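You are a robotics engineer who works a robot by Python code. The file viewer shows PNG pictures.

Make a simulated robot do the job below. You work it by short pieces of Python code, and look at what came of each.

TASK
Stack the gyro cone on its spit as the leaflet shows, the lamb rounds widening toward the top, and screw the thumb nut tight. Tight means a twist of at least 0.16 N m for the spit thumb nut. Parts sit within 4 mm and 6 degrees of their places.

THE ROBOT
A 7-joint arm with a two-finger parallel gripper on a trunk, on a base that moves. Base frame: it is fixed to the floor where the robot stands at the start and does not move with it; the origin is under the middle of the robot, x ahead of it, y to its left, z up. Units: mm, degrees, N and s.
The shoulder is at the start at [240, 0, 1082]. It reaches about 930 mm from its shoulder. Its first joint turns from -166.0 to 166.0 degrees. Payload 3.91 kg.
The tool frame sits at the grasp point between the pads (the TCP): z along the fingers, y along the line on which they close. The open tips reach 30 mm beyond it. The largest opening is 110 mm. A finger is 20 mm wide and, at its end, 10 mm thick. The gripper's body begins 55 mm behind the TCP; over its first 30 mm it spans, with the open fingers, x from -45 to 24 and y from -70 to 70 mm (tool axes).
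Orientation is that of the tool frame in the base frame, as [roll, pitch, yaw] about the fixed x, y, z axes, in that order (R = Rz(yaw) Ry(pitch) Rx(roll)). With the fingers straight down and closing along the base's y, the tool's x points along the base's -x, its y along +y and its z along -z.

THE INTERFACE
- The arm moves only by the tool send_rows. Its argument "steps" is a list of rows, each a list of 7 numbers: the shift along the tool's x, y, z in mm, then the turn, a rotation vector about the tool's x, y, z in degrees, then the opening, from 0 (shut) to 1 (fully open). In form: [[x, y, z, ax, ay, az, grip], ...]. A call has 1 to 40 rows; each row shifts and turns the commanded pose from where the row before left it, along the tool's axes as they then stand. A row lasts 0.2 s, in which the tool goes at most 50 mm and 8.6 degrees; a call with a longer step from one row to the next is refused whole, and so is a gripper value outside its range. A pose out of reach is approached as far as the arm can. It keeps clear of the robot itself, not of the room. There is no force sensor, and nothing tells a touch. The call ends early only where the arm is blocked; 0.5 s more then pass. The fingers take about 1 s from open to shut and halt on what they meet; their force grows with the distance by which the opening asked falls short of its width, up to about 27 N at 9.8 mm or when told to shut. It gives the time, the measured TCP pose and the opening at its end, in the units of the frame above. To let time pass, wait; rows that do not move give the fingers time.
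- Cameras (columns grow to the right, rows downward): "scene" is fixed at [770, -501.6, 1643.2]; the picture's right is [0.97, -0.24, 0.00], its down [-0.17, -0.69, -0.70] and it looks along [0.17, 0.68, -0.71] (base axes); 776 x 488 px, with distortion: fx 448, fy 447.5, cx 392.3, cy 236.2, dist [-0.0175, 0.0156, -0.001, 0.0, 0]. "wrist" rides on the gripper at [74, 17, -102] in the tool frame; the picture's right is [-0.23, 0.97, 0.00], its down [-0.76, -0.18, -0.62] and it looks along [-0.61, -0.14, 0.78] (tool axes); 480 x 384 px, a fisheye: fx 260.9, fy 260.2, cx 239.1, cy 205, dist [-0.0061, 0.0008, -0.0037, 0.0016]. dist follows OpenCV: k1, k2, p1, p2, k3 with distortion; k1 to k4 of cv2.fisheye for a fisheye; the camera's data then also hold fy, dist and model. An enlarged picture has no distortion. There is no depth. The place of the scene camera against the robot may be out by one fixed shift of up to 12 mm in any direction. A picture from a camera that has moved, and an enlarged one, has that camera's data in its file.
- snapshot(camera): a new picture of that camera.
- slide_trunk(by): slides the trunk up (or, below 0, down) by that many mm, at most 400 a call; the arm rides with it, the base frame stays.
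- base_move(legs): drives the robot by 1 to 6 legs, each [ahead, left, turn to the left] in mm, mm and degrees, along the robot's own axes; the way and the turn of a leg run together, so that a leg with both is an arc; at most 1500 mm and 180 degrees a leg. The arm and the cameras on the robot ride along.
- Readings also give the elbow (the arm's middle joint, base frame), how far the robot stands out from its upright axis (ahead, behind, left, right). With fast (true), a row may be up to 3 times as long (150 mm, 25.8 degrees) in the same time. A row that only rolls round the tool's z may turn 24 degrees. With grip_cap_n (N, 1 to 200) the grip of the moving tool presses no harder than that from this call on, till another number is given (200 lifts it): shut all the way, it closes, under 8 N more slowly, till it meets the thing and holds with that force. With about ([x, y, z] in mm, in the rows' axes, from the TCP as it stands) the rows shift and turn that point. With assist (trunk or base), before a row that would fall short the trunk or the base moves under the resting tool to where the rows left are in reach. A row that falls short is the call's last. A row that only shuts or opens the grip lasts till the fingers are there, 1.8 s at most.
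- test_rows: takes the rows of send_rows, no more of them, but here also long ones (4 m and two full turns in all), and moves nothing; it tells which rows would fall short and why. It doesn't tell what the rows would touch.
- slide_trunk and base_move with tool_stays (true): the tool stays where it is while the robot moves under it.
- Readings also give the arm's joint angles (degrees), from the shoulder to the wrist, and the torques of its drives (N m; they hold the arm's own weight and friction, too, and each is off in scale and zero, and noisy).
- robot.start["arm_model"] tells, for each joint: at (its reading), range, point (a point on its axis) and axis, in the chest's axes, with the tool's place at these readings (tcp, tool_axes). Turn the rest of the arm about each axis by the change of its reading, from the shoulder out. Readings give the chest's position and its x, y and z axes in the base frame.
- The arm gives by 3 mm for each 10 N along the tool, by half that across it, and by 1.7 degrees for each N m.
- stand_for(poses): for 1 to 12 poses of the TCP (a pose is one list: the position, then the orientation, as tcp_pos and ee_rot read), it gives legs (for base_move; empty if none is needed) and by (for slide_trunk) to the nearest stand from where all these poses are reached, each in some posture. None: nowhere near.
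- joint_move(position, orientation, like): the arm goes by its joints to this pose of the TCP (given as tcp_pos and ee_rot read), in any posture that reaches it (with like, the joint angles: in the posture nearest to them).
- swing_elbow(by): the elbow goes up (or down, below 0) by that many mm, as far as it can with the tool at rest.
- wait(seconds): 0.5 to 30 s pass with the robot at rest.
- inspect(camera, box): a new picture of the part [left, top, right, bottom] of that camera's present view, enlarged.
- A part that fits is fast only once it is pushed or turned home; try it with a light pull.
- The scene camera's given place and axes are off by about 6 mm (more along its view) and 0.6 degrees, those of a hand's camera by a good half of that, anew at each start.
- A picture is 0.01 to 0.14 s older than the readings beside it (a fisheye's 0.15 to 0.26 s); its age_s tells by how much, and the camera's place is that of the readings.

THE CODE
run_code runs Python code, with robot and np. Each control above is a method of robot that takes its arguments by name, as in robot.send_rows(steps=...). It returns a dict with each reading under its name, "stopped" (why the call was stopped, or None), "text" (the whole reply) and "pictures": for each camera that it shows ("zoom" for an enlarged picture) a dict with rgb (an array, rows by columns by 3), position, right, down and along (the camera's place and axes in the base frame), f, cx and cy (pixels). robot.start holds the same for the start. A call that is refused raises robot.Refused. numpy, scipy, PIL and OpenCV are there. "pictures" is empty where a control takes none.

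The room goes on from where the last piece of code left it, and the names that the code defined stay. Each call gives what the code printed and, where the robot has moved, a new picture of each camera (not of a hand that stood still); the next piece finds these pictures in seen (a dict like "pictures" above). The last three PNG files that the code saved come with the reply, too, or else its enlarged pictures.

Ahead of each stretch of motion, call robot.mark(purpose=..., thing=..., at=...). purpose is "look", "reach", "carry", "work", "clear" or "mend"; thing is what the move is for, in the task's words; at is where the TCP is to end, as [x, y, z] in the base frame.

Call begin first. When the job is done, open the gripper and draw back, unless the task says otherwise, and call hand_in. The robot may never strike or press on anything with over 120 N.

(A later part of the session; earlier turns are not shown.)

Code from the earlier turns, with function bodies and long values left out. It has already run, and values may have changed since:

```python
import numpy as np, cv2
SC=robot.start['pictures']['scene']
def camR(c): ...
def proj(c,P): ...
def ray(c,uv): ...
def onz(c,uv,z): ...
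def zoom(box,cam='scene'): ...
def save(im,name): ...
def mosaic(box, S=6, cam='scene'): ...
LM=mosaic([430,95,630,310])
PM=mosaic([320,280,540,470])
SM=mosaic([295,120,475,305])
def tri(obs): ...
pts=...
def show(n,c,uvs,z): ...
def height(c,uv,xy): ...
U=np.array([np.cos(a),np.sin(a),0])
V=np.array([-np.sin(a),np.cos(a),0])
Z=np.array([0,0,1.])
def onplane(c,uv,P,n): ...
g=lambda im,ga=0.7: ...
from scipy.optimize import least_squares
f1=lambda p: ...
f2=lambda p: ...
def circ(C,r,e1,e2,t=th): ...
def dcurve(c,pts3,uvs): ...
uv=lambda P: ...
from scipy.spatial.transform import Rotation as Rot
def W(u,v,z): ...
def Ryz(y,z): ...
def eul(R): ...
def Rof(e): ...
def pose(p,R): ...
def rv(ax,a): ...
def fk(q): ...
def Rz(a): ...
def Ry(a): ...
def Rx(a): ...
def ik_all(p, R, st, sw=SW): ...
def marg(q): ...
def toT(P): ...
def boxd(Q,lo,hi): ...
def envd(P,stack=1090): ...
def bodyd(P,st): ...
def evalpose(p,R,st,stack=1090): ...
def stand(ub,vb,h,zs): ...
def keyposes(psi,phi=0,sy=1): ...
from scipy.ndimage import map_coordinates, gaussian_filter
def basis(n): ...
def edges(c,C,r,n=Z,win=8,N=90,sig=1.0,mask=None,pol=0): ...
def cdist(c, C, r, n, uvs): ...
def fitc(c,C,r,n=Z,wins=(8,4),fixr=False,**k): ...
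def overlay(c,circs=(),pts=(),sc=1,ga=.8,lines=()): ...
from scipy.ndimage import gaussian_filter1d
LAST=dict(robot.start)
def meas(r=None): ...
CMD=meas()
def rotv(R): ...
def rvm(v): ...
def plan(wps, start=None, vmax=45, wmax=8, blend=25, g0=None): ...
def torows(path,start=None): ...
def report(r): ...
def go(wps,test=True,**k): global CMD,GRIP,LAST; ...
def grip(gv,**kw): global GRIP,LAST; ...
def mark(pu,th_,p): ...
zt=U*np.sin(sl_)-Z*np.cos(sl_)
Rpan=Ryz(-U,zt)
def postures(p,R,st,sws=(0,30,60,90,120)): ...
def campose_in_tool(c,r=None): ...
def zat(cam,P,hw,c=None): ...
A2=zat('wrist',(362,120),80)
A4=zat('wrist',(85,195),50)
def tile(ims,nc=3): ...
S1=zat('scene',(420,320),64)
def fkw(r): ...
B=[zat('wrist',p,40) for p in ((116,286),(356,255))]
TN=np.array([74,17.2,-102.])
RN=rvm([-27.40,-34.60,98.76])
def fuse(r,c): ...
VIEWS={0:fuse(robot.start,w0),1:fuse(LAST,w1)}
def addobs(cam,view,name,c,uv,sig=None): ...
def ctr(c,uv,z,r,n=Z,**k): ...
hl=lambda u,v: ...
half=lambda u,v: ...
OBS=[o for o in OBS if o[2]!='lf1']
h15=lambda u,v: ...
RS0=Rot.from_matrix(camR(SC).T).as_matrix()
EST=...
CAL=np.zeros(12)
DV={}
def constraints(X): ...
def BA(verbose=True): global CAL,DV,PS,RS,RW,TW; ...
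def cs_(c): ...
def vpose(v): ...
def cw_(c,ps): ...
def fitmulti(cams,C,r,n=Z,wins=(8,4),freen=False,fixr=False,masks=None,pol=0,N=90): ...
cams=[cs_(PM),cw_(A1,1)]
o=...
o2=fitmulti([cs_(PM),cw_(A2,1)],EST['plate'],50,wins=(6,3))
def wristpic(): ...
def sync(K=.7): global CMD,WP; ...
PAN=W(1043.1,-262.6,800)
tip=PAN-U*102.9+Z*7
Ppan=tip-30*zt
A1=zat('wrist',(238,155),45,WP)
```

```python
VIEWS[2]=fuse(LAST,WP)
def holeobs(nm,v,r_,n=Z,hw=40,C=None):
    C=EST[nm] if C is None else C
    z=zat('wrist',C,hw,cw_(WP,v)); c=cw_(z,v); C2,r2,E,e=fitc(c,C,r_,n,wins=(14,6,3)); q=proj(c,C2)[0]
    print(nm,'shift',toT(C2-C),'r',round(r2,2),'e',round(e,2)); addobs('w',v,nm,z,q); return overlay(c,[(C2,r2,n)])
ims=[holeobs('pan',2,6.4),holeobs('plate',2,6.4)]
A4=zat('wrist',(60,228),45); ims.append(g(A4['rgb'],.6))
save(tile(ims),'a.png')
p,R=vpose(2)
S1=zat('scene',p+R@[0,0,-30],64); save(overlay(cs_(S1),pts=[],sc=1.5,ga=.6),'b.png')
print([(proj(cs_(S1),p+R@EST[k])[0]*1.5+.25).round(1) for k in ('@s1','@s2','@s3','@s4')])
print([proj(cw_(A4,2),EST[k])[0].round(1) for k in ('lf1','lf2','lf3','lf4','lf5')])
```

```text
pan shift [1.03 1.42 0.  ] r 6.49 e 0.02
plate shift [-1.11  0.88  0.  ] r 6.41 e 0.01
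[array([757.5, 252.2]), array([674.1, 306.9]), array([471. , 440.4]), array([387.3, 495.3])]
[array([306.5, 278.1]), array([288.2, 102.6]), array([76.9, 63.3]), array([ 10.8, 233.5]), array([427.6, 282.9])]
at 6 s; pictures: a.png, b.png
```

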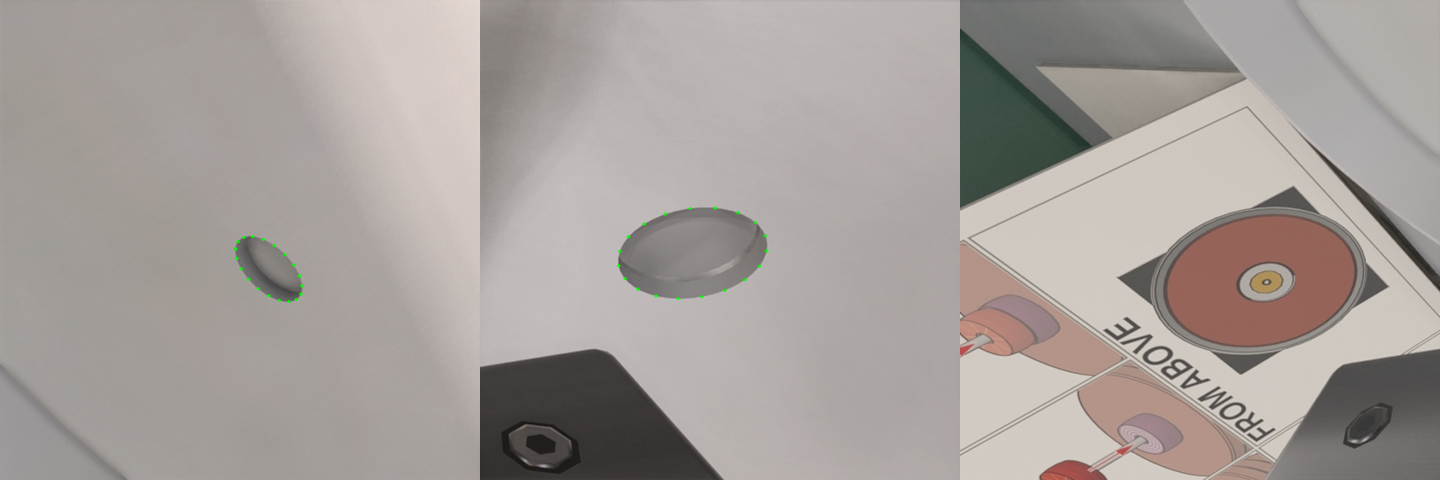

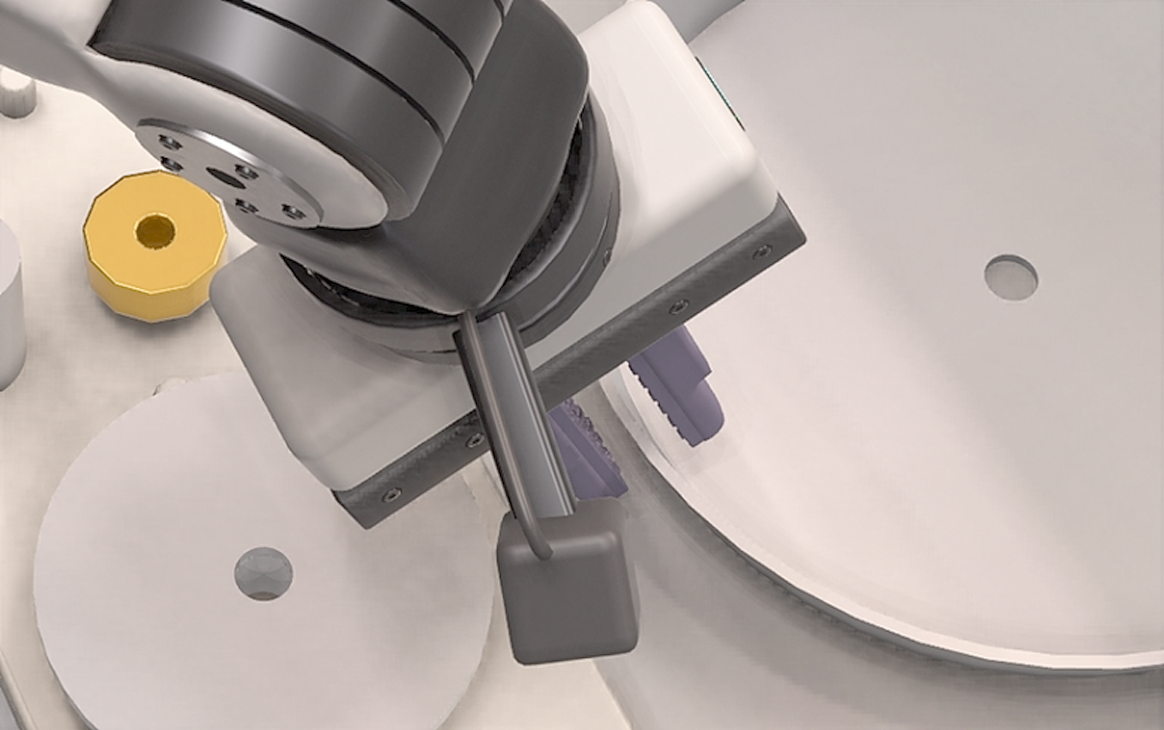

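```python
for nm,b_ in (('@s1',(763,252)),('@s2',(679,307)),('@s3',(476,440)),('@s4',(392,495))): addobs('s',2,nm,S1,h15(*b_))
for nm,b_ in (('lf1',(306.5,282)),('lf2',(287.5,107)),('lf3',(77,67)),('lf4',(9,238)),('lf5',(429,287))): addobs('w',2,nm,A4,b_)
BA()
p,R=vpose(2); print('tip',toT(p+R[:,2]*30),'rel pan',toT(p+R[:,2]*30-EST['pan']))
```

```text
cal [-0.9  -2.77 -9.29 -0.06 -0.38 -0.12  3.6  -0.46 -1.57 -0.19  0.09  0.19] 
sd  [2.07 2.04 4.31 0.18 0.11 0.13 0.68 0.21 1.37 0.07 0.16 0.11] cost 6.8
big []
view 0 [-0.03  0.04 -0.13 -0.01  0.01  0.  ]
view 1 [-0.39  0.05  0.4   0.03 -0.02  0.03]
view 2 [ 0.44 -0.08 -0.21 -0.02  0.02 -0.03]
@fL [ 10.12 -12.24  30.07] [0.6 0.2 0.7]
@fR [10.1  12.26 30.06] [0.6 0.2 0.7]
@s1 [ 23.6  -46.02 -63.17] [0.6 0.3 1.3]
@s2 [ 23.6  -25.25 -63.17] [0.6 0.2 1.3]
@s3 [ 23.62  25.25 -63.15] [0.6 0.2 1.3]
@s4 [ 23.61  46.   -63.15] [0.6 0.3 1.3]
basecornerFR [1003.99  152.79  818.15] [2.9 6.5 5.8]
boardc [ 900.22 -419.54  807.3 ] [1.8 1.5 3.1]
boardc2 [ 782.97 -417.84  807.28] [1.5 1.4 3.1]
greenNL [1050.19  183.23  808.82] [3.3 7.  6.2]
leafc [1196.03  171.5   806.17] [4.4 7.5 6.5]
lemon [1095.66   73.73  829.74] [1.8 2.9 2.9]
lf1 [1221.07 -169.97  843.56] [1.8 1.6 1.5]
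lf2 [1202.87 -236.29  810.31] [1.8 1.4 1.6]
lf3 [1391.6  -244.94  801.85] [2.7 1.7 1.7]
lf4 [1245.61 -236.47  885.53] [1.8 1.4 1.4]
lf5 [1204.99 -139.02  817.02] [1.8 1.7 1.6]
nut [ 856.94 -176.76  824.07] [0.7 1.7 2.3]
pan [1041.34 -262.86  801.85] [1.2 1.1 1.6]
plate [ 841.02 -268.73  830.15] [0.7 0.7 1.5]
spitfoot [906.63  55.69 830.84] [1.1 2.4 2.6]
tip [ 906.72   55.66 1159.15] [1.1 2.4 2.3]
tomato [1094.18  140.69  829.71] [1.9 3.3 2.9]
washer [ 822.07 -362.25  824.43] [0.9 0.8 2.1]
tip [ 938.83 -263.32  807.53] rel pan [-102.51   -0.46    5.68]
at 6 s; pictures: none, as the robot has not moved
```

```python
T=799.5
grip(0)
mark('carry','drip pan',CMD[0]+80*Z)
r=robot.slide_trunk(by=80); LAST=r; CMD=(CMD[0]+80*Z,CMD[1]); report(r); sync(.3); print(r['chest position'])
```

```text
t 6.2 stopped None | uvz [ 926.8 -262.1  835.3] err [-1.4  0.7  0.1] rot err [-0.11  0.37 -0.1 ] open 4.5
   q [-23.0, 88.9, 97.7, 61.2, 104.5, 69.2, 36.0] elbow [ 593.  -13. 1072.] tq [0.74, 14.19, -9.25, 0.05, 0.42, -0.28, -0.05]
t 7.7 stopped None | uvz [ 926.5 -264.7  914.3] err [-1.6 -1.8 -0.9] rot err [-0.2   0.35 -0.1 ] open 4.5
   q [-23.1, 88.5, 97.4, 61.6, 105.3, 69.4, 35.8] elbow [ 595.  -12. 1150.] tq [-0.42, 16.82, -9.36, 0.17, 0.81, -0.43, -0.16]
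   fused-cmd [-1.1 -1.2 -1.4] [-0.09  0.33 -0.1 ]
[140.1, 0.3, 1162.3]
at 8 s; pictures: scene, wrist
```

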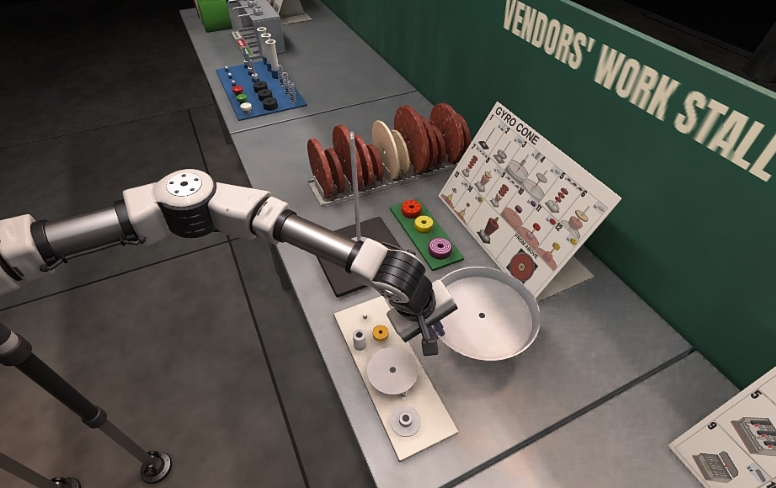

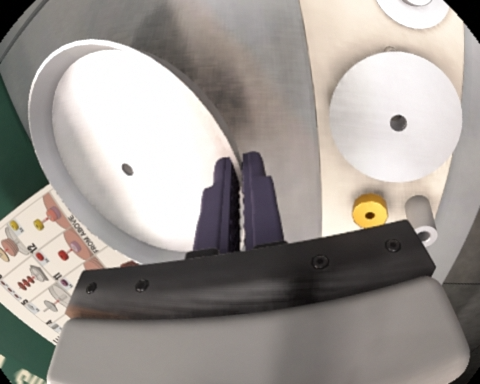

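```python
VIEWS[3]=fuse(LAST,WP)
EST['spacer']=height(cs_(PM),(235,329),onz(cs_(PM),[(239,392)],807)[0]); print(toT(EST['spacer']))
addobs('s',None,'spacer',PM,(235,329))
ims=[holeobs('plate',3,6.4),holeobs('nut',3,4.6)]
A4=zat('wrist',(420,222),40); ims.append(g(A4['rgb'],.8))
save(tile(ims),'a.png')
p,R=vpose(3)
S1=zat('scene',p+R@[0,0,-30],64); save(overlay(cs_(S1),pts=[p+R@EST[k] for k in ('@s1','@s2','@s3','@s4')],sc=1.5,ga=.6)[150:600,300:900],'b.png')
print([(proj(cs_(S1),p+R@EST[k])[0]*1.5+.25).round(1)-[300,150] for k in ('@s1','@s2','@s3','@s4')])
p2,R2=vpose(2); Hg=p+R@R2.T@(EST['pan']-p2)
cams=[cs_(zat('scene',Hg,70)),cw_(zat('wrist',(130,150),110),3)]
o=fitmulti(cams,Hg+21.3*Z,110.1,wins=(16,8,3),freen=True,fixr=True); print('rim',toT(o[0]-Hg),o[1:])
save(tile([overlay(c,[o[:3]]) for c in cams]),'c.png')
```

```text
[ 809.17 -178.04  847.2 ]
plate shift [-0.3  -0.85  0.  ] r 6.31 e 0.02
nut shift [-0.59 -0.96  0.  ] r 4.66 e 0.47
[array([479.3,  78.4]), array([388.3, 137.4]), array([166.6, 281.2]), array([ 75.2, 340.4])]
rim [-0.2  -0.81 25.18] (np.float64(110.1), array([-0.04, -0.01,  1.  ]), [59, 59], 0.29112930537487597)
at 8 s; pictures: a.png, b.png, c.png
```

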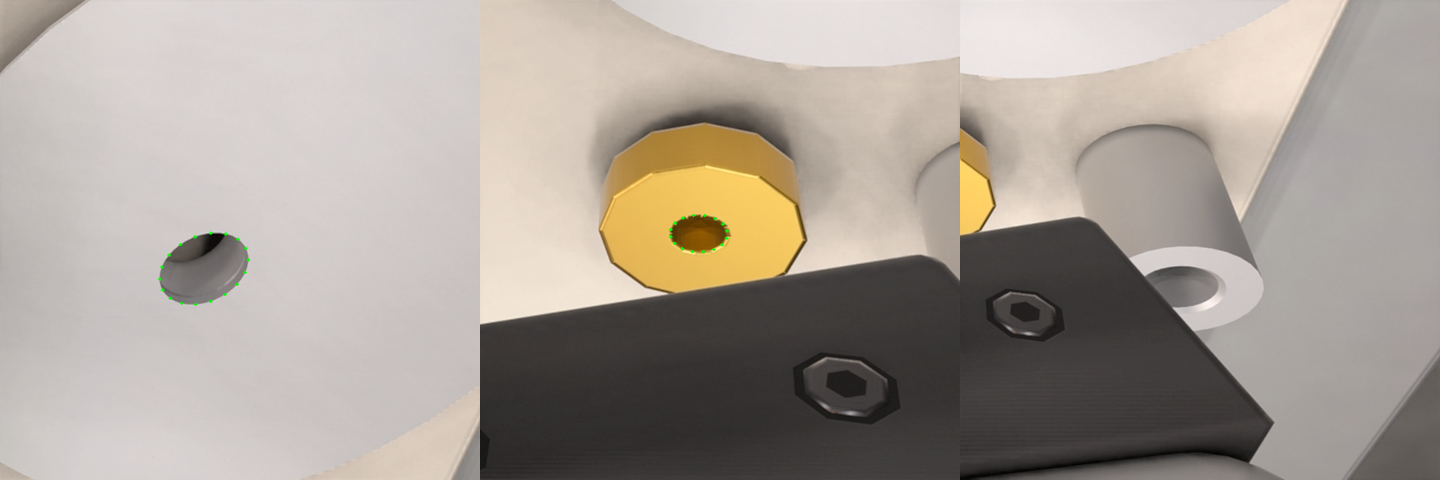

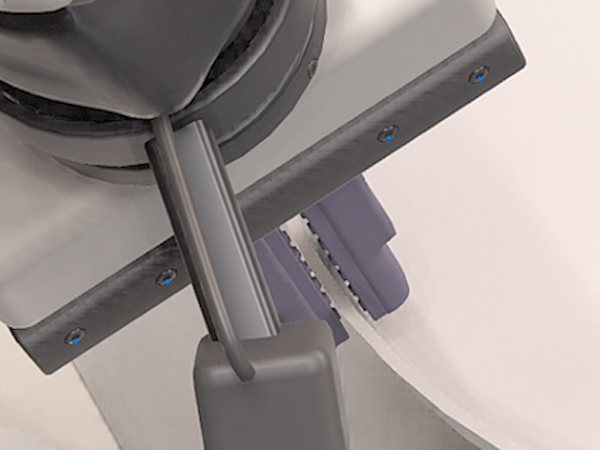

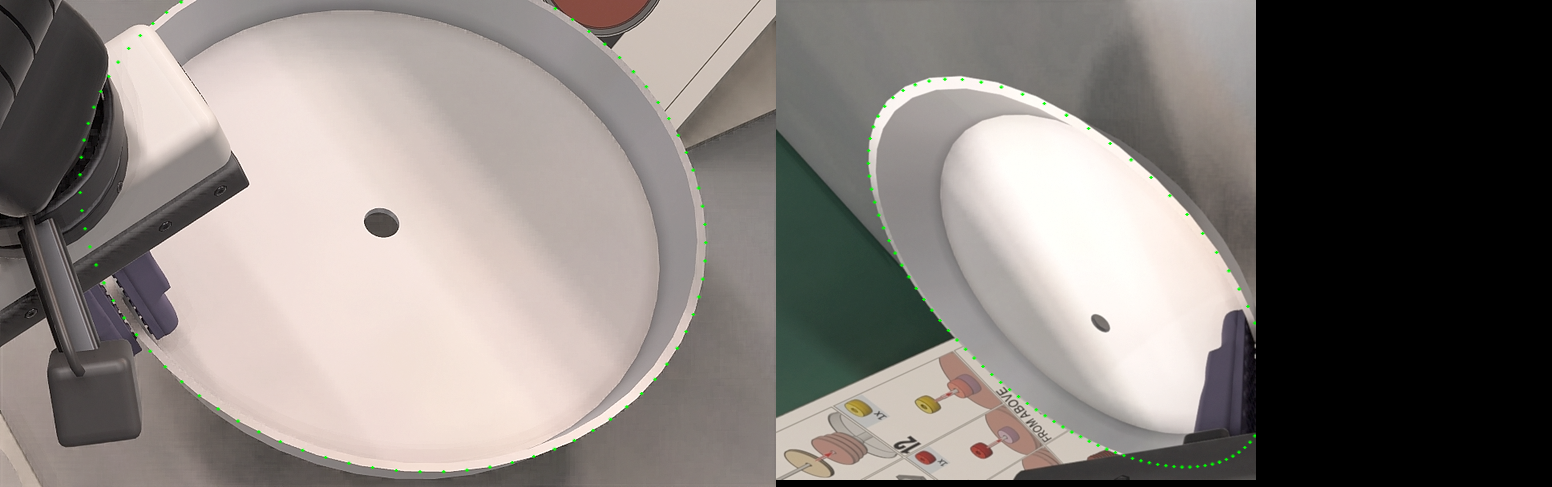

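```python
for nm,b_ in (('@s1',(479,75.5)),('@s2',(388,134)),('@s3',(166,277.5)),('@s4',(75,336.5))): addobs('s',3,nm,S1,h15(b_[0]+300,b_[1]+150))
c=cw_(A4,3); C2,r2,E,e=fitc(c,onz(c,(227,288),847)[0],13,Z,wins=(8,3),mask=lambda d:d@U<3); print(toT(C2),r2,e); addobs('w',3,'spacer',A4,proj(c,C2)[0],sig=.002)
BA(False)
def held_hole(Hg,r_,n,ps,wins=(14,6,3),show=True):
    cams=[cs_(zat('scene',Hg,64)),cw_(zat('wrist',Hg,40,cw_(WP,ps)),ps)]
    ob=[];ims=[]
    for c in cams:
        C2,r2,E,e=fitc(c,Hg,r_,n,wins=wins); q=proj(c,C2)[0]; ob.append((c,q)); print('   r',round(r2,2),'e',round(e,2))
        q0=np.clip(q,[100,100],np.array(c['rgb'].shape[1::-1])-100).astype(int); ims.append(overlay(c,[(C2,r2,n)],sc=2)[2*q0[1]-200:2*q0[1]+200,2*q0[0]-200:2*q0[0]+200])
    P,e=tri(ob); print('   hole',toT(P),'miss',e)
    if show: save(tile(ims),'hole.png')
    return P
npan=o[2]
Hh=held_hole(o[0]-21.3*npan,6.4,npan,3)
p,R=vpose(3); HT=R.T@(Hh-p); NT=R.T@npan; print(HT,NT)
def level(R,NT):
    n=R@NT; ax=np.cross(n,Z); return rvm(ax/max(np.linalg.norm(ax),1e-9)*np.degrees(np.arccos(np.clip(n@Z,-1,1))))@R
Rl=level(Rpan,NT); TIP=EST['tip']; print(toT(TIP))
at=lambda H,R:H-R@HT
hov=at(TIP+Z*15,Rl)
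stA=(0,0,0,1162.5); postures(hov,Rl,stA); postures(at(TIP-Z*325,Rl),Rl,stA)
mark('carry','drip pan',at(TIP-Z*325,Rl))
r=go([(at(W(985,-150,1150),Rl),Rl,0),(at(W(955,-85,1192),Rl),Rl,0),(at(TIP+Z*24-V*25,Rl),Rl,0,35),(hov,Rl,0,20)]); sync(.3)
```

```text
[ 808.22 -178.3   847.  ] 13.096654383478421 0.13522088646467156
cal [ -0.77  -2.77 -10.16  -0.05  -0.38  -0.11   3.56  -0.44  -1.35  -0.18   0.07   0.21] 
sd  [2.02 1.95 4.03 0.17 0.11 0.12 0.66 0.2  1.35 0.07 0.15 0.1 ] cost 7.5
big []
   r 6.33 e 0.02
   r 6.38 e 0.02
   hole [1040.84 -264.75  884.05] miss [0.0, 0.0]
[  0.82 -94.69  69.55] [ 0.   -0.33 -0.94]
[ 906.57   55.05 1158.85]
  sw 0 [-24.  70.   0.  91. 174. 142.  96.] [ 578.   24. 1073.] m -27.0
  sw 30 [-45.  75.  28.  91. 132. 132.  69.] [ 541.  135. 1101.] m -17.0
  sw 60 [-62.  89.  51.  91. 104. 113.  57.] [ 488.  210. 1178.] m 2.0
  sw 90 [-72. 108.  71.  91.  83.  92.  56.] [ 433.  230. 1282.] m 16.0
  sw 120 [-76. 129.  91.  91.  60.  72.  62.] [ 390.  189. 1386.] m -5.0
  sw 0 [-24.  28.   0. 101. 176. 110. 100.] [431.  -7. 862.] m -12.0
  sw 30 [-62.  39.  52. 101. 150. 103.  77.] [411. 120. 895.] m 12.0
  sw 60 [-74.  60.  79. 101. 129.  88.  59.] [410. 215. 987.] m 27.0
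  sw 90 [-75.  83.  99. 101. 112.  68.  48.] [ 428.  254. 1112.] m 41.0
  sw 120 [-67. 105. 119. 101.  96.  46.  41.] [ 459.  225. 1237.] m 19.0
t 11.1 stopped None | uvz [ 792.4   57.6 1208.2] err [-1.7  1.7  0.1] rot err [ 0.11 -0.04 -0.05] open 4.4
   q [-72.0, 107.3, 70.6, 90.9, 82.9, 92.4, 55.7] elbow [ 434.  230. 1276.] tq [-0.24, 11.66, -11.39, -1.57, 0.6, -0.7, -0.07]
   fused-cmd [-1.5  0.8 -0.6] [ 0.08 -0.02 -0.09]
at 11 s; pictures: scene, wrist, hole.png
```

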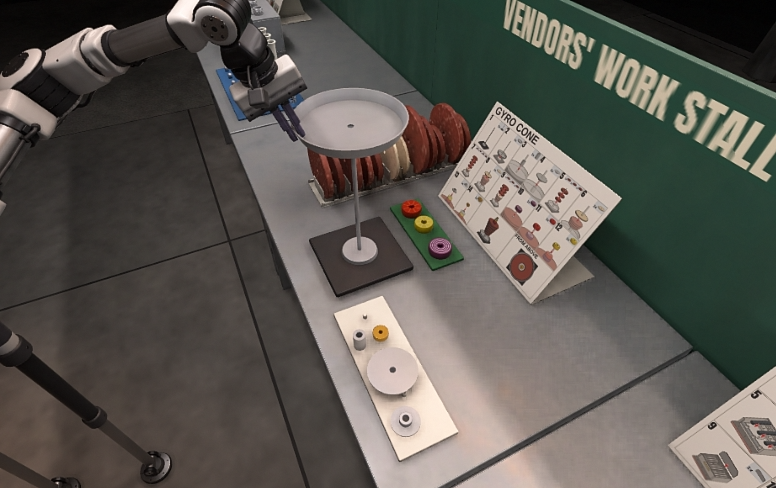

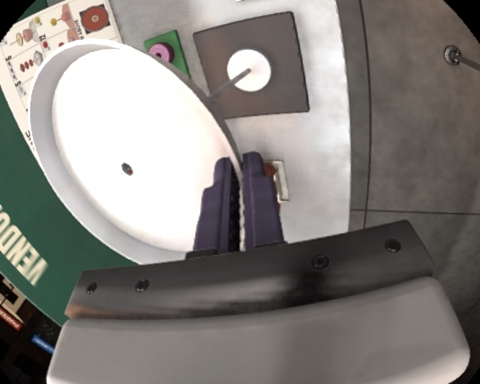

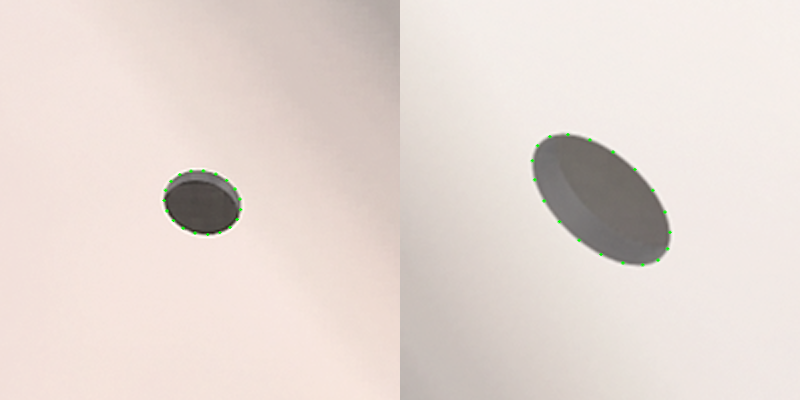

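```python
VIEWS[4]=fuse(LAST,WP); v=4; p,R=vpose(v)
def rodobs(c,axis,zs,rad=4.55,win=5):
    out=[]
    im=gaussian_filter(c['rgb'].astype(float),(1,1,0)); H_,W_=im.shape[:2]
    for z_ in zs:
        P=np.array([axis[0],axis[1],z_]); d=P-c['position']; lat=np.cross(Z,d); lat/=np.linalg.norm(lat)
        s=np.arange(-rad-win,rad+win,.05); pr=0; okk=True
        for dz in (-3,-1.5,0,1.5,3):
            q=proj(c,P+Z*dz+np.outer(s,lat)); okk&=(q.min()>1 and q[:,0].max()<W_-2 and q[:,1].max()<H_-2)
            pr=pr+np.stack([map_coordinates(im[...,k],[q[:,1],q[:,0]],order=1,mode='nearest') for k in range(3)],-1)
        if not okk: continue
        gm=np.sqrt(np.linalg.norm(np.gradient(gaussian_filter1d(pr,2,axis=0),axis=0),axis=1))
        best=max(((gm[:-k]+gm[k:]).max(),k,(gm[:-k]+gm[k:]).argmax()) for k in range(int((2*rad-.8)/.05),int((2*rad+.8)/.05)))
        _,k,i=best; off=(s[i]+s[i+k])/2; out.append((z_,off,k*.05,proj(c,P+lat*off)[0],lat))
    return out
zf=zat('wrist',EST['spitfoot'],48,cw_(WP,v)); c=cw_(zf,v)
Cw,rw,E,e=fitc(c,EST['spitfoot'],42,wins=(12,5,3),pol=-1); print(toT(Cw),rw,e)
Cs,rs,E,e=fitc(cs_(SM),EST['spitfoot'],42,wins=(8,4,3),pol=-1); print(toT(Cs),rs,e)
ro=rodobs(c,Cw,np.arange(850,1000,20)); print([(a,round(b,2),round(c_,1)) for a,b,c_,*_ in ro])
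rs_=rodobs(cs_(SM),Cs,np.arange(850,1145,35)); print([(a,round(b,2),round(c_,1)) for a,b,c_,*_ in rs_])
zo=zat('wrist',(162,50),40); zl=zat('wrist',(92,30),40)
save(tile([overlay(c,[(Cw,rw,Z)],pts=[x[3] for x in ro]),g(zo['rgb'],.7),g(zl['rgb'],.7)]),'a.png')
S1=zat('scene',p+R@[0,0,-30],64); save(overlay(cs_(S1),pts=[],sc=1.5,ga=.6)[150:600,300:900],'b.png')
print([(proj(cs_(S1),p+R@EST[k])[0]*1.5+.25).round(1)-[300,150] for k in ('@s1','@s2','@s3','@s4')])
print([proj(cw_(zl,v),EST[k])[0].round(1) for k in ('lf1','lf2','lf5')])
```

```text
[907.07  58.9  830.94] 41.54237677020914 0.24075602944818542
[906.58  54.88 830.94] 41.74740023196527 0.20170725809208642
[(np.int64(850), np.float64(0.0), 9.7), (np.int64(870), np.float64(-0.05), 9.8), (np.int64(890), np.float64(-0.12), 9.8), (np.int64(910), np.float64(-0.15), 9.8), (np.int64(930), np.float64(-0.27), 9.9), (np.int64(950), np.float64(-0.52), 9.7), (np.int64(970), np.float64(-0.57), 9.6), (np.int64(990), np.float64(-0.32), 9.9)]
[(np.int64(850), np.float64(0.15), 9.8), (np.int64(885), np.float64(0.13), 9.9), (np.int64(920), np.float64(-0.02), 9.9), (np.int64(955), np.float64(0.48), 9.2), (np.int64(990), np.float64(-0.27), 9.2), (np.int64(1025), np.float64(0.18), 9.9), (np.int64(1060), np.float64(0.23), 9.9), (np.int64(1095), np.float64(0.23), 9.9), (np.int64(1130), np.float64(0.03), 9.9)]
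[array([431.3, -47. ]), array([331.5,  10.8]), array([ 87.7, 152.2]), array([-13. , 210.6])]
[array([279.6, 200.5]), array([268.2,  53.2]), array([352.9, 251.9])]
at 11 s; pictures: a.png, b.png
```

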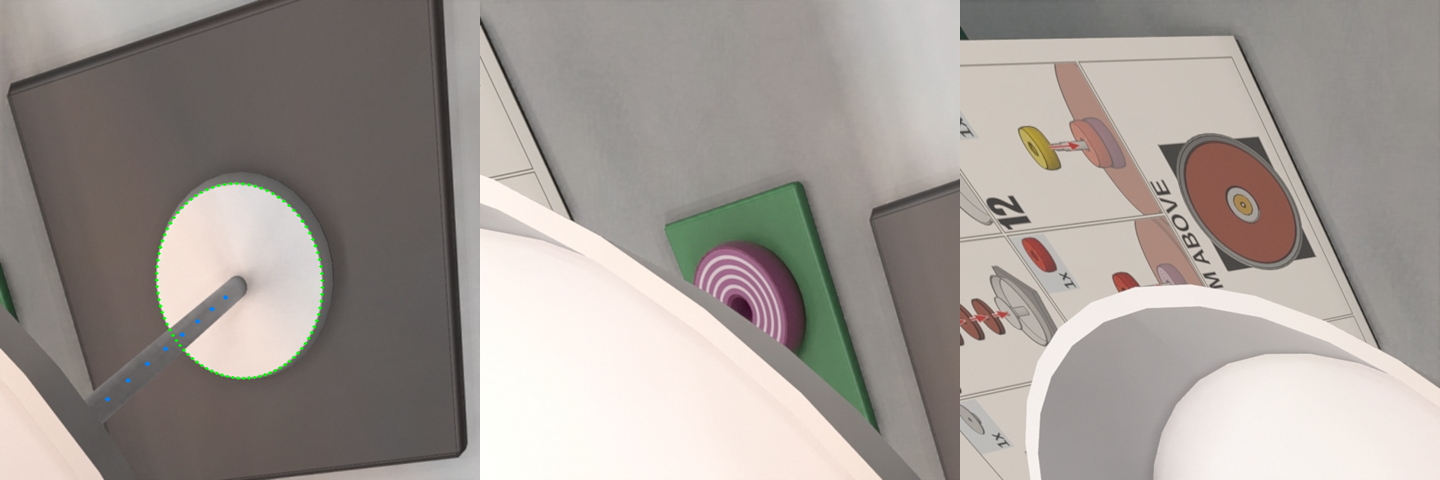

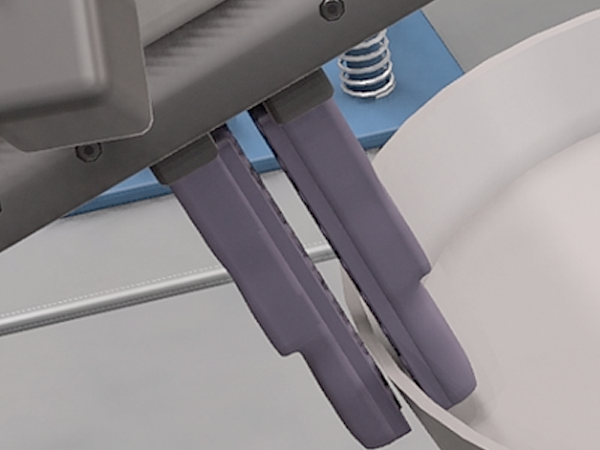

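```python
OBS=[o for o in OBS if not(o[0]=='s' and o[2]=='spitfoot')]
addobs('s',None,'spitfoot',SM,proj(cs_(SM),Cs)[0],sig=.0003); addobs('w',4,'spitfoot',zf,proj(c,Cw)[0],sig=.0006)
addobs('s',4,'@s2',S1,h15(332+300,8.5+150)); addobs('s',4,'@s3',S1,h15(89+300,151.5+150))
addobs('w',4,'lf1',zl,(283,205)); addobs('w',4,'lf2',zl,(272,57)); addobs('w',4,'lf5',zl,(356,257),sig=.002)
# rod points as free points on the axis
RODP=[]
def addrod(cam,v,c,x,nm):
    EST[nm]=np.array([*EST['spitfoot'][:2],x[0]]); addobs(cam,v,nm,c,x[3],sig=.0006 if cam=='w' else .0003); RODP.append(nm)
addrod('w',4,zf,ro[-2],'rod4'); addrod('s',None,SM,rs_[-2],'rods')
_c0=constraints
def constraints(X):
    o=_c0(X)
    for n in RODP: o+=list((X[n]-X['spitfoot'])[:2]/.1)
    o+=list((X['tip']-X['spitfoot'])[:2]/.15)
    return o
BA(False); print('tip',toT(EST['tip']),'foot',toT(EST['spitfoot']),DV[4])
p,R=vpose(4); Hh=held_hole(p+R@HT,6.4,R@NT,4); print('HT',R.T@(Hh-p),HT,'hole-tip',toT(Hh-EST['tip']))
```

```text
cal [-1.41 -2.17 -9.57 -0.08 -0.38 -0.16  3.22 -0.55 -1.83 -0.22  0.23  0.16] 
sd  [1.4  1.67 2.06 0.12 0.06 0.1  0.62 0.18 1.25 0.05 0.09 0.09] cost 10.7
big []
tip [ 907.52   57.68 1157.46] foot [907.51  57.68 828.56] [ 0.19 -0.17  0.31 -0.05  0.01  0.  ]
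   r 6.34 e 0.01
   r 6.34 e 0.01
   hole [ 905.13   55.13 1173.9 ] miss [0.1, 0.1]
HT [  1.19 -94.66  69.25] [  0.82 -94.69  69.55] hole-tip [-2.38 -2.55 16.44]
at 11 s; pictures: hole.png
```

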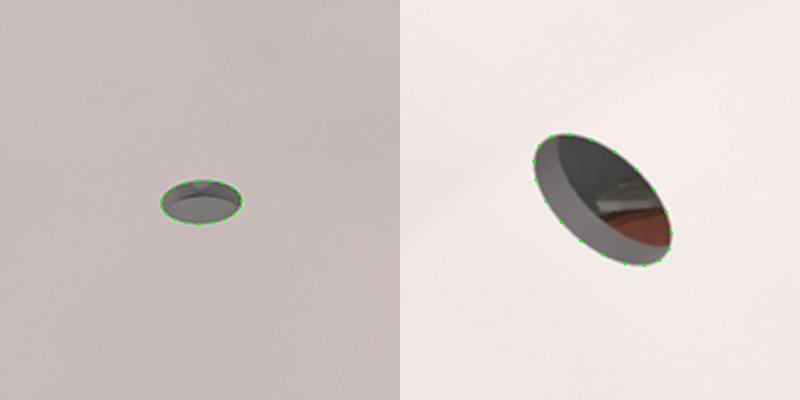

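```python
HT=R.T@(Hh-p); TIP=EST['tip'].copy()
d=TIP-Hh; d[2]=0
P1=CMD[0]+d
r=go([(P1-Z*7,CMD[1],0,8),(P1-Z*23,CMD[1],0,10)]); sync(.3)
ps=fuse(LAST,WP); p,R=ps
zs=zat('scene',TIP,64); zw=zat('wrist',p+R@HT,40,cw_(WP,ps))
def crop(c,P,im,sc,hw=200):
    q=(proj(c,P)[0]*sc).astype(int); q=np.clip(q,hw,np.array(im.shape[1::-1])-hw); return im[q[1]-hw:q[1]+hw,q[0]-hw:q[0]+hw]
save(tile([crop(cs_(zs),TIP,overlay(zs,sc=3),3),crop(cw_(zw,ps),p+R@HT,overlay(zw,sc=1.5),1.5)]),'a.png')
```

```text
t 12.6 stopped None | uvz [ 794.9   58.  1183.9] err [-1.3 -0.7 -1. ] rot err [ 0.09 -0.03 -0.02] open 4.5
   q [-72.7, 105.5, 72.2, 92.8, 84.5, 90.5, 55.1] elbow [ 431.  234. 1265.] tq [0.25, 11.92, -11.3, -1.67, 0.49, -0.6, -0.08]
   fused-cmd [-1.1  0.2 -1.1] [ 0.08 -0.05  0.02]
at 13 s; pictures: scene, wrist, a.png
```

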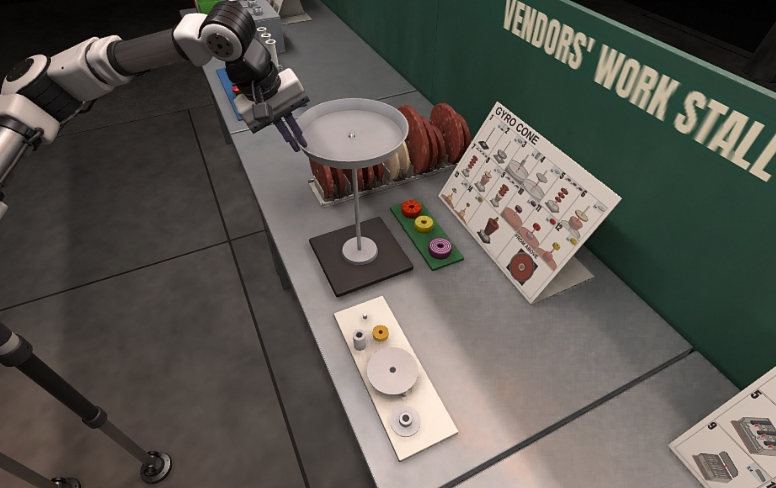

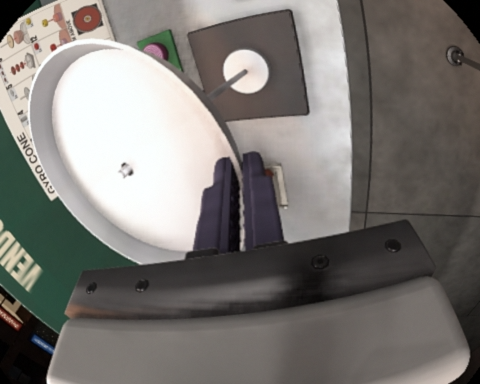

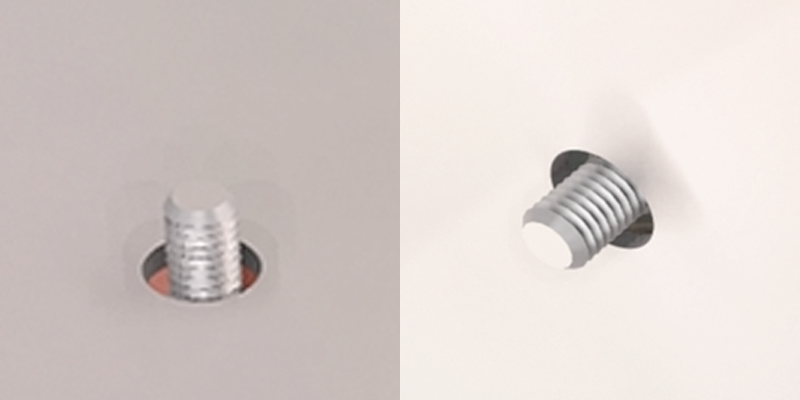

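```python
VIEWS[5]=ps; c=cw_(zw,ps)
q=proj(c,p+R@HT)[0]; qc=(q*1.5).astype(int); qt=((np.array([147,244.5])-200+qc)+.5)/1.5-.5
addobs('w',5,'tip',zw,qt,sig=.0006)
Ct,rt,E,e=fitc(cs_(zs),TIP,2.9,wins=(3,2)); print(proj(cs_(zs),Ct),proj(cs_(zs),TIP),rt)
BA(False); TIP=EST['tip'].copy(); print('tip',toT(TIP),DV[5])
p,R=vpose(5); Hh=p+R@HT; print('hole-tip',toT(Hh-TIP))
d=TIP-Hh; d[2]=0; P1=CMD[0]+d*.7
dz=Hh[2]-(EST['spitfoot'][2]+2.8)
r=go([(P1-Z*25,CMD[1],0,20),(P1-Z*(dz-15),CMD[1],0,42),(P1-Z*dz,CMD[1],0,12)]); sync(.3)
ps=fuse(LAST,WP); p,R=ps; print('hole-foot',toT(p+R@HT-EST['spitfoot']))
zs=zat('scene',EST['spitfoot'],64); zw=zat('wrist',p+R@HT,40,cw_(WP,ps))
save(tile([overlay(cs_(zs),[(EST['spitfoot']+Z*2.5,6.4,Z)]),overlay(cw_(zw,ps),[(p+R@HT,6.4,Z)])]),'a.png')
for n_,uv_ in (('peg1',(269,211)),('peg2',(373,418)),('peg3',(506,682))): print(n_,toT(onz(cs_(PM),uv_,817)))
print(toT(onz(cs_(PM),(270,224),807)))
```

```text
[[373.69 214.69]] [[374.05 216.78]] 2.941785532641048
cal [-1.6  -2.36 -9.14 -0.08 -0.38 -0.19  3.24 -0.53 -1.91 -0.22  0.23  0.17] 
sd  [1.39 1.64 2.02 0.12 0.06 0.1  0.61 0.18 1.25 0.05 0.09 0.09] cost 11.3
big []
tip [ 907.65   57.66 1158.04] [-0.23 -0.06 -0.35 -0.    0.01 -0.  ]
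hole-tip [-0.6  -0.   -8.37]
t 15.1 stopped None | uvz [795.4  58.9 865.7] err [-0.8  0.2 -0.8] rot err [-0.21 -0.17  0.07] open 4.5
   q [-74.9, 82.9, 98.7, 100.8, 111.6, 67.9, 48.0] elbow [ 426.  254. 1111.] tq [0.37, 12.39, -11.91, 0.9, 0.35, -0.46, 0.02]
   fused-cmd [-0.3 -0.  -0.2] [-0.16 -0.15  0.11]
hole-foot [ 0.66 -0.06  3.9 ]
peg1 [[ 845.38 -119.59  817.  ]]
peg2 [[ 844.06 -212.41  817.  ]]
peg3 [[ 842.69 -315.76  817.  ]]
[[ 845.84 -118.49  807.  ]]
at 15 s; pictures: scene, wrist, a.png
```

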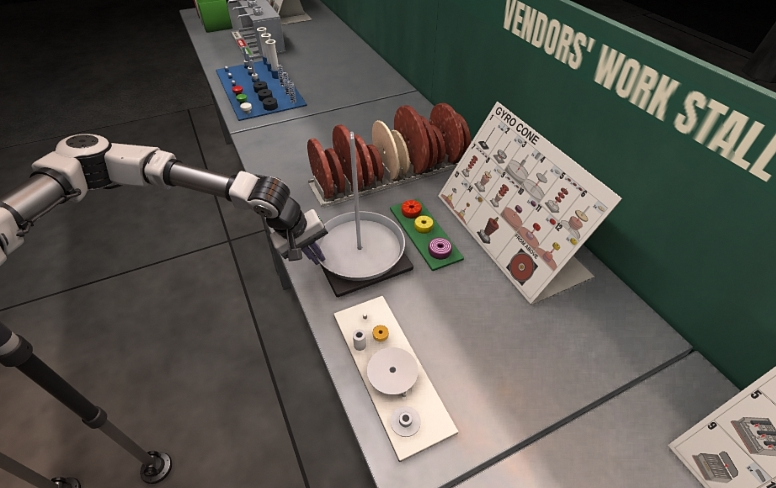

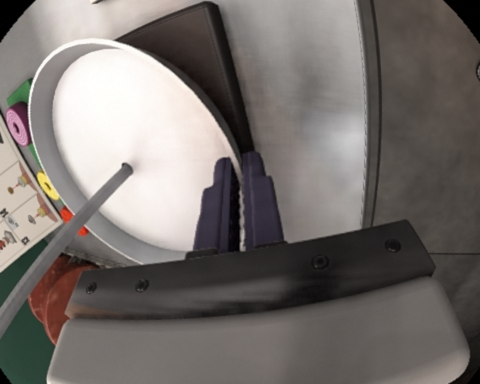

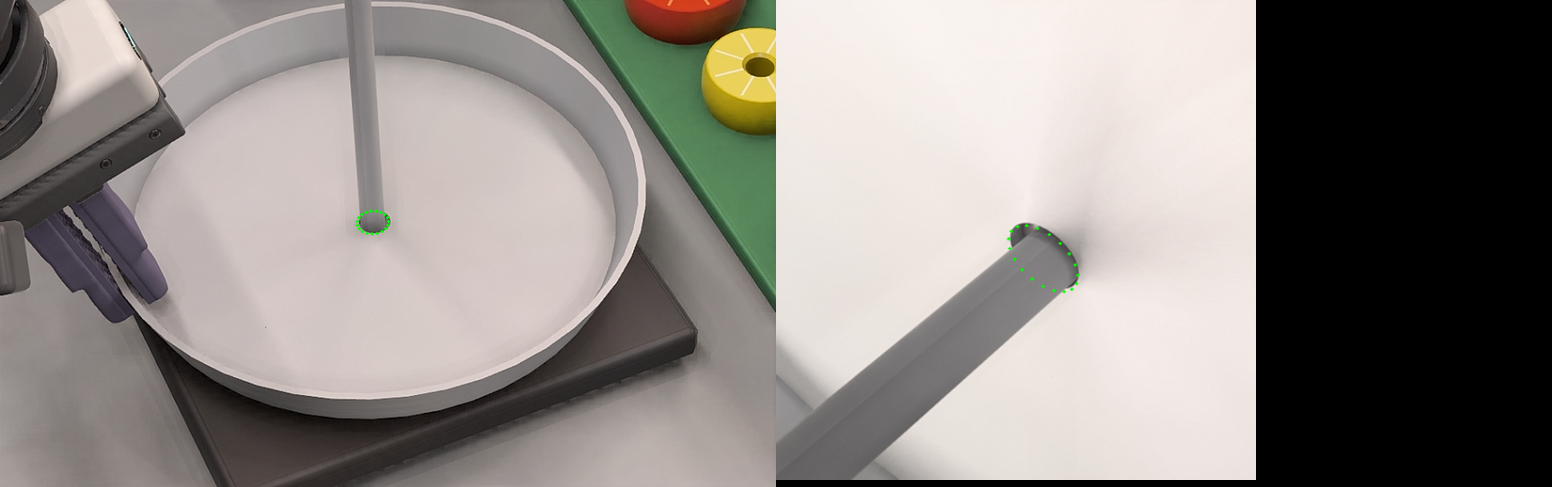

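```python
VIEWS[6]=ps
for nm,b_ in (('@s1',(154,133)),('@s2',(106,163))): addobs('s',6,nm,zs,b_)
zv=zoom([0,100,80,210],'wrist'); save(g(cv2.resize(zv['rgb'],None,fx=1.5,fy=1.5,interpolation=cv2.INTER_CUBIC),.7),'a.png')
def hdir(psi): return U*np.cos(np.radians(psi))+V*np.sin(np.radians(psi))
def Rtilt(th,psi,top=True):
    hd=hdir(psi); z=hd*np.sin(np.radians(th))-Z*np.cos(np.radians(th)); y=np.cross(hd,Z)*(-1 if top else 1)
    R=Ryz(y,z); 
    if (R[2,0]>0)!=top and th>0: R=Ryz(-y,z)
    return R
Rsp=Rtilt(55,-10); print(toT(Rsp.T))
G=np.array([0,0,18.])
Psp=np.array([*EST['spacer'][:2],833])-Rsp@G; print(toT(EST['spacer']))
for P in (Psp,TIP+Z*34-Rsp@G,TIP-Z*300-Rsp@G): postures(P,Rsp,stA,(60,90,110)); print()
```

```text
[[ 0.56 -0.1   0.82]
 [-0.17 -0.98 -0.  ]
 [ 0.81 -0.14 -0.57]]
[ 808.84 -178.52  848.11]
  sw 60 [-65.  52.  99. 114. 174.  64. -59.] [430. 154. 935.] m -10.0
  sw 90 [-57.  76. 113. 114. 170.  61. -87.] [ 500.  176. 1062.] m -6.0
  sw 110 [ -49.   91.  123.  114.  169.   57. -106.] [ 538.  149. 1148.] m -5.0

  sw 60 [-68.  81.  57.  96. 118.  72. -21.] [ 459.  233. 1125.] m 43.0
  sw 90 [-76. 101.  77.  96. 102.  51. -30.] [ 416.  255. 1241.] m 23.0
  sw 110 [-78. 116.  90.  96.  90.  37. -32.] [ 396.  234. 1321.] m 8.0

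  sw 60 [-78.  55.  84.  94. 141.  44. -20.] [388. 210. 961.] m 23.0
  sw 90 [-76.  77. 104.  94. 144.  30. -49.] [ 417.  252. 1074.] m 20.0
  sw 110 [-71.  91. 117.  94. 155.  23. -77.] [ 446.  245. 1152.] m 9.0
at 15 s; pictures: a.png
```

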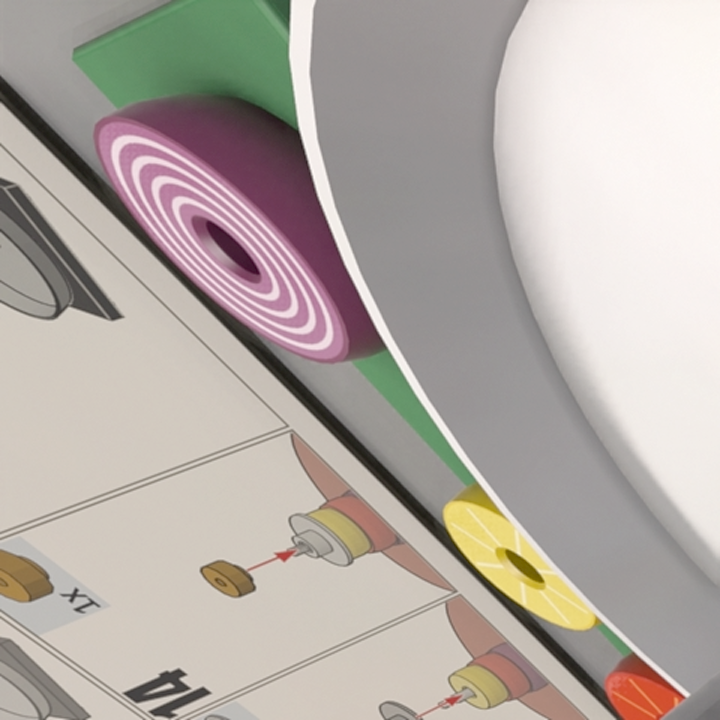

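```python
addobs('w',6,'lemon',zv,h15(521,567),sig=.001); addobs('w',6,'onion',zv,h15(228,249),sig=.001); addobs('s',None,'onion',SM,(872,753)); EST['onion']=W(1095,-15,828)
BA(False); TIP=EST['tip'].copy(); FOOT=EST['spitfoot'].copy(); print([(k,toT(EST[k]).round(1).tolist()) for k in ('tip','spitfoot','onion','lemon','tomato','spacer','plate','nut','washer')])
def q90(p,R,st,sw=90):
    o=ik_all(p,R,st,np.array([sw],float))
    return None if o is None else o[0][0,0]
for psi in (-20,-35,-50,-65):
    Rs_=Rtilt(55,psi); print(psi)
    for P in (np.array([*EST['spacer'][:2],833]),EST['plate'],TIP+Z*34,TIP-Z*300): q=q90(P-Rs_@G,Rs_,stA); print('   ',q.round(0),marg(q).round(0))
```

```text
cal [-1.49 -2.45 -9.26 -0.07 -0.37 -0.18  3.25 -0.54 -1.86 -0.22  0.22  0.17] 
sd  [1.3  1.53 1.93 0.11 0.06 0.09 0.6  0.17 1.25 0.05 0.09 0.08] cost 11.6
big []
[('tip', [907.7, 57.7, 1158.0]), ('spitfoot', [907.7, 57.7, 828.8]), ('onion', [1092.5, -17.9, 828.5]), ('lemon', [1096.5, 74.6, 828.4]), ('tomato', [1095.2, 142.0, 828.3]), ('spacer', [808.8, -178.5, 848.1]), ('plate', [840.7, -268.6, 829.9]), ('nut', [856.6, -177.0, 824.2]), ('washer', [821.9, -362.0, 823.9])]
-20
    [-62.  76. 112. 113. 168.  49. -77.] -4.0
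    [-45.  75. 109. 103. 166.  52. -81.] -2.0
    [-77. 101.  78.  92.  87.  47. -11.] 23.0
    [-77.  77. 103.  90. 120.  23. -20.] 44.0
-35
    [-66.  76. 111. 110. 155.  31. -55.] 9.0
    [-50.  75. 109. 101. 158.  35. -63.] 6.0
    [-76. 102.  80.  83.  64.  49.  19.] 22.0
    [-76.  77. 102.  82.  73.  26.  35.] 45.0
-50
    [-67.  76. 109. 104. 117.  21.  -9.] 38.0
    [-52.  75. 107.  96. 128.  22. -25.] 36.0
    [-72. 102.  81.  71.  46.  59.  44.] 22.0
    [-71.  77.  99.  69.  48.  41.  67.] 47.0
-65
    [-66.  75. 107.  95.  70.  27.  45.] 40.0
    [-51.  75. 105.  87.  76.  23.  35.] 42.0
    [-64. 102.  84.  54.  35.  75.  63.] 22.0
    [-63.  76.  97.  52.  40.  60.  86.] 48.0
at 15 s; pictures: none, as the robot has not moved
```

```python
Rsp=Rtilt(55,-48); Psp=np.array([*EST['spacer'][:2],833])-Rsp@G
p0,R0_=CMD
mark('clear','drip pan',p0-R0_[:,2]*40)
go([(p0-Z*1,R0_,0)]) if False else None
grip(.15)
go([(p0-R0_[:,2]*40,R0_,.17,30)]) if False else None
pre=Psp-Rsp[:,2]*45
mark('reach','spacer',Psp)
r=go([(p0-R0_[:,2]*42,R0_,.16,30),(pre-Rsp[:,2]*40,Rsp,.38),(pre,Rsp,.38,30)]); sync(.4)
ps=fuse(LAST,WP); c=cw_(zat('wrist',EST['spacer'],50,cw_(WP,ps)),ps)
C2,r2,E,e=fitc(c,EST['spacer'],13,wins=(12,5,3)); print('spacer',toT(C2-EST['spacer']),r2,e)
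zs=cs_(zat('scene',FOOT,64))
save(tile([overlay(c,[(EST['spacer'],13,Z)]),overlay(zs,[(FOOT+Z*2.5,6.4,Z),(FOOT+Z*23.8,110.1,Z)])]),'a.png')
```

```text
t 15.8 stopped None | uvz [795.5  58.9 866. ] err [-0.7  0.2 -0.5] rot err [-0.06 -0.11  0.04] open 16.5
   q [-74.9, 82.9, 98.6, 100.7, 111.5, 68.0, 48.1] elbow [ 429.  255. 1109.] tq [-0.23, 10.96, -9.94, 1.6, 0.29, -0.26, -0.13]
t 19.1 stopped None | uvz [ 775.7 -138.3  870.9] err [1.3 1.9 1.8] rot err [-0.18 -0.24 -0.15] open 41.8
   q [-79.4, 52.8, 93.3, 111.6, 118.5, 45.5, 9.1] elbow [375. 203. 940.] tq [0.36, 7.33, -7.67, 4.66, -0.01, -0.76, -0.06]
   fused-cmd [1.3 1.3 0.9] [-0.16 -0.25 -0.17]
spacer [ 1.26 -0.73  0.  ] 13.079906283807917 0.23232614960607784
at 19 s; pictures: scene, wrist, a.png
```

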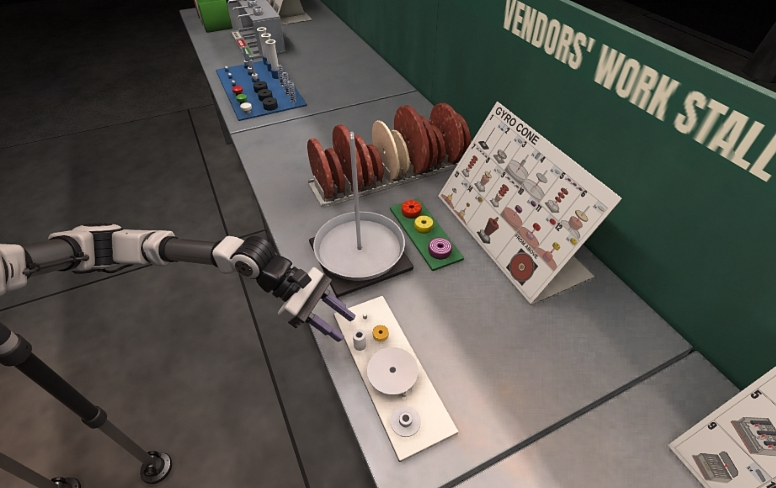

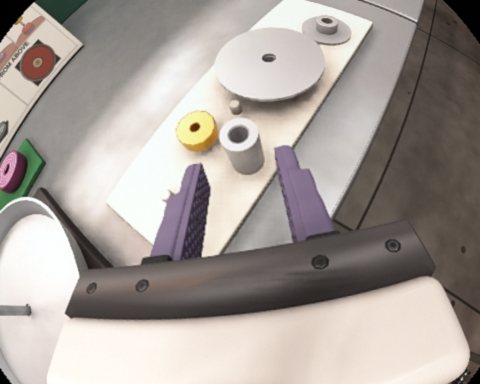

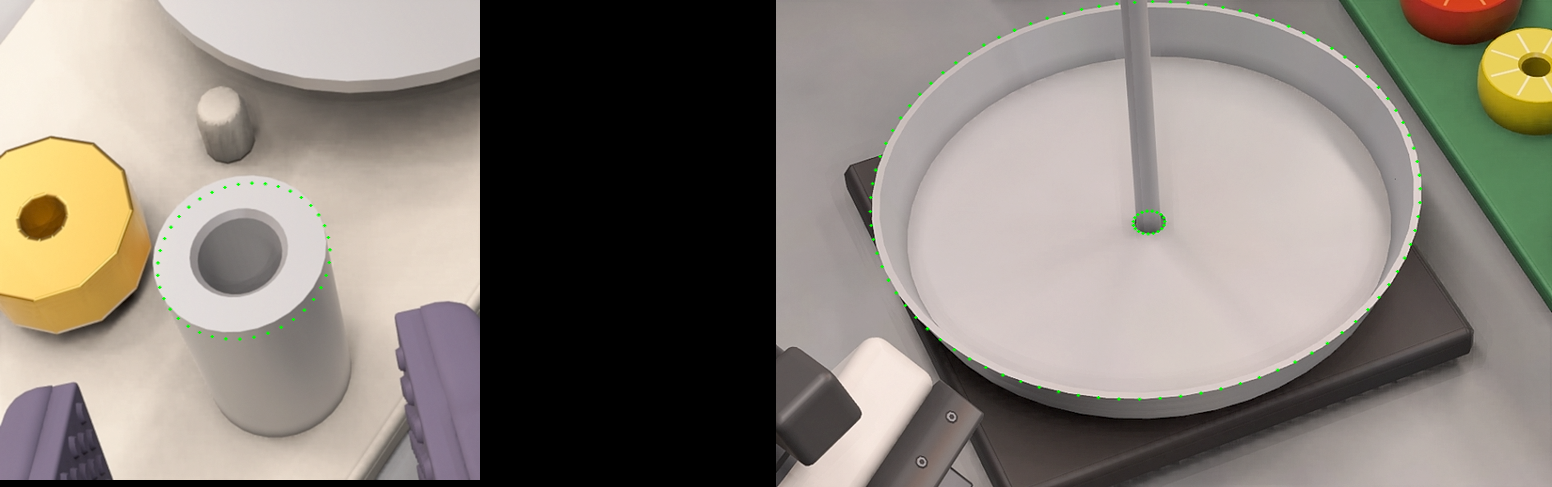

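```python
VIEWS[7]=ps
addobs('w',7,'spacer',c,proj(c,C2)[0],sig=.0008)
for nm,b_ in (('@s1',(951-776,416.5)),('@s2',(922-776,462))): addobs('s',7,nm,zs,b_)
OBS=[o for o in OBS if not(o[0]=='s' and o[2]=='spacer')]
Cq,rq,E,e=fitc(cs_(PM),EST['spacer'],13,wins=(5,3)); addobs('s',None,'spacer',PM,proj(cs_(PM),Cq)[0]); print(rq,e)
ims=[holeobs('plate',7,6.4),holeobs('nut',7,4.6),holeobs('washer',7,7)]; save(tile(ims),'a.png')
BA(False); TIP=EST['tip'].copy(); FOOT=EST['spitfoot'].copy(); print(DV[7],[(k,toT(EST[k]).round(1).tolist()) for k in ('tip','spacer','plate','nut','washer')])
```

```text
12.975655991565946 0.16768001551818318
plate shift [ 1.11 -0.29  0.  ] r 6.38 e 0.02
nut shift [ 2.22 -1.24  0.  ] r 4.68 e 0.29
washer shift [ 1.33 -0.29  0.  ] r 6.28 e 0.25
cal [-1.37 -2.16 -9.05 -0.07 -0.38 -0.16  3.12 -0.58 -2.18 -0.24  0.2   0.15] 
sd  [1.18 1.46 1.81 0.11 0.06 0.08 0.49 0.17 0.91 0.05 0.08 0.08] cost 13.6
big []
[-0.61 -0.15 -0.19 -0.    0.01 -0.  ] [('tip', [907.7, 57.9, 1158.2]), ('spacer', [808.7, -178.5, 849.0]), ('plate', [840.7, -268.4, 830.2]), ('nut', [856.7, -177.5, 825.5]), ('washer', [822.1, -361.7, 824.0])]
at 19 s; pictures: a.png
```

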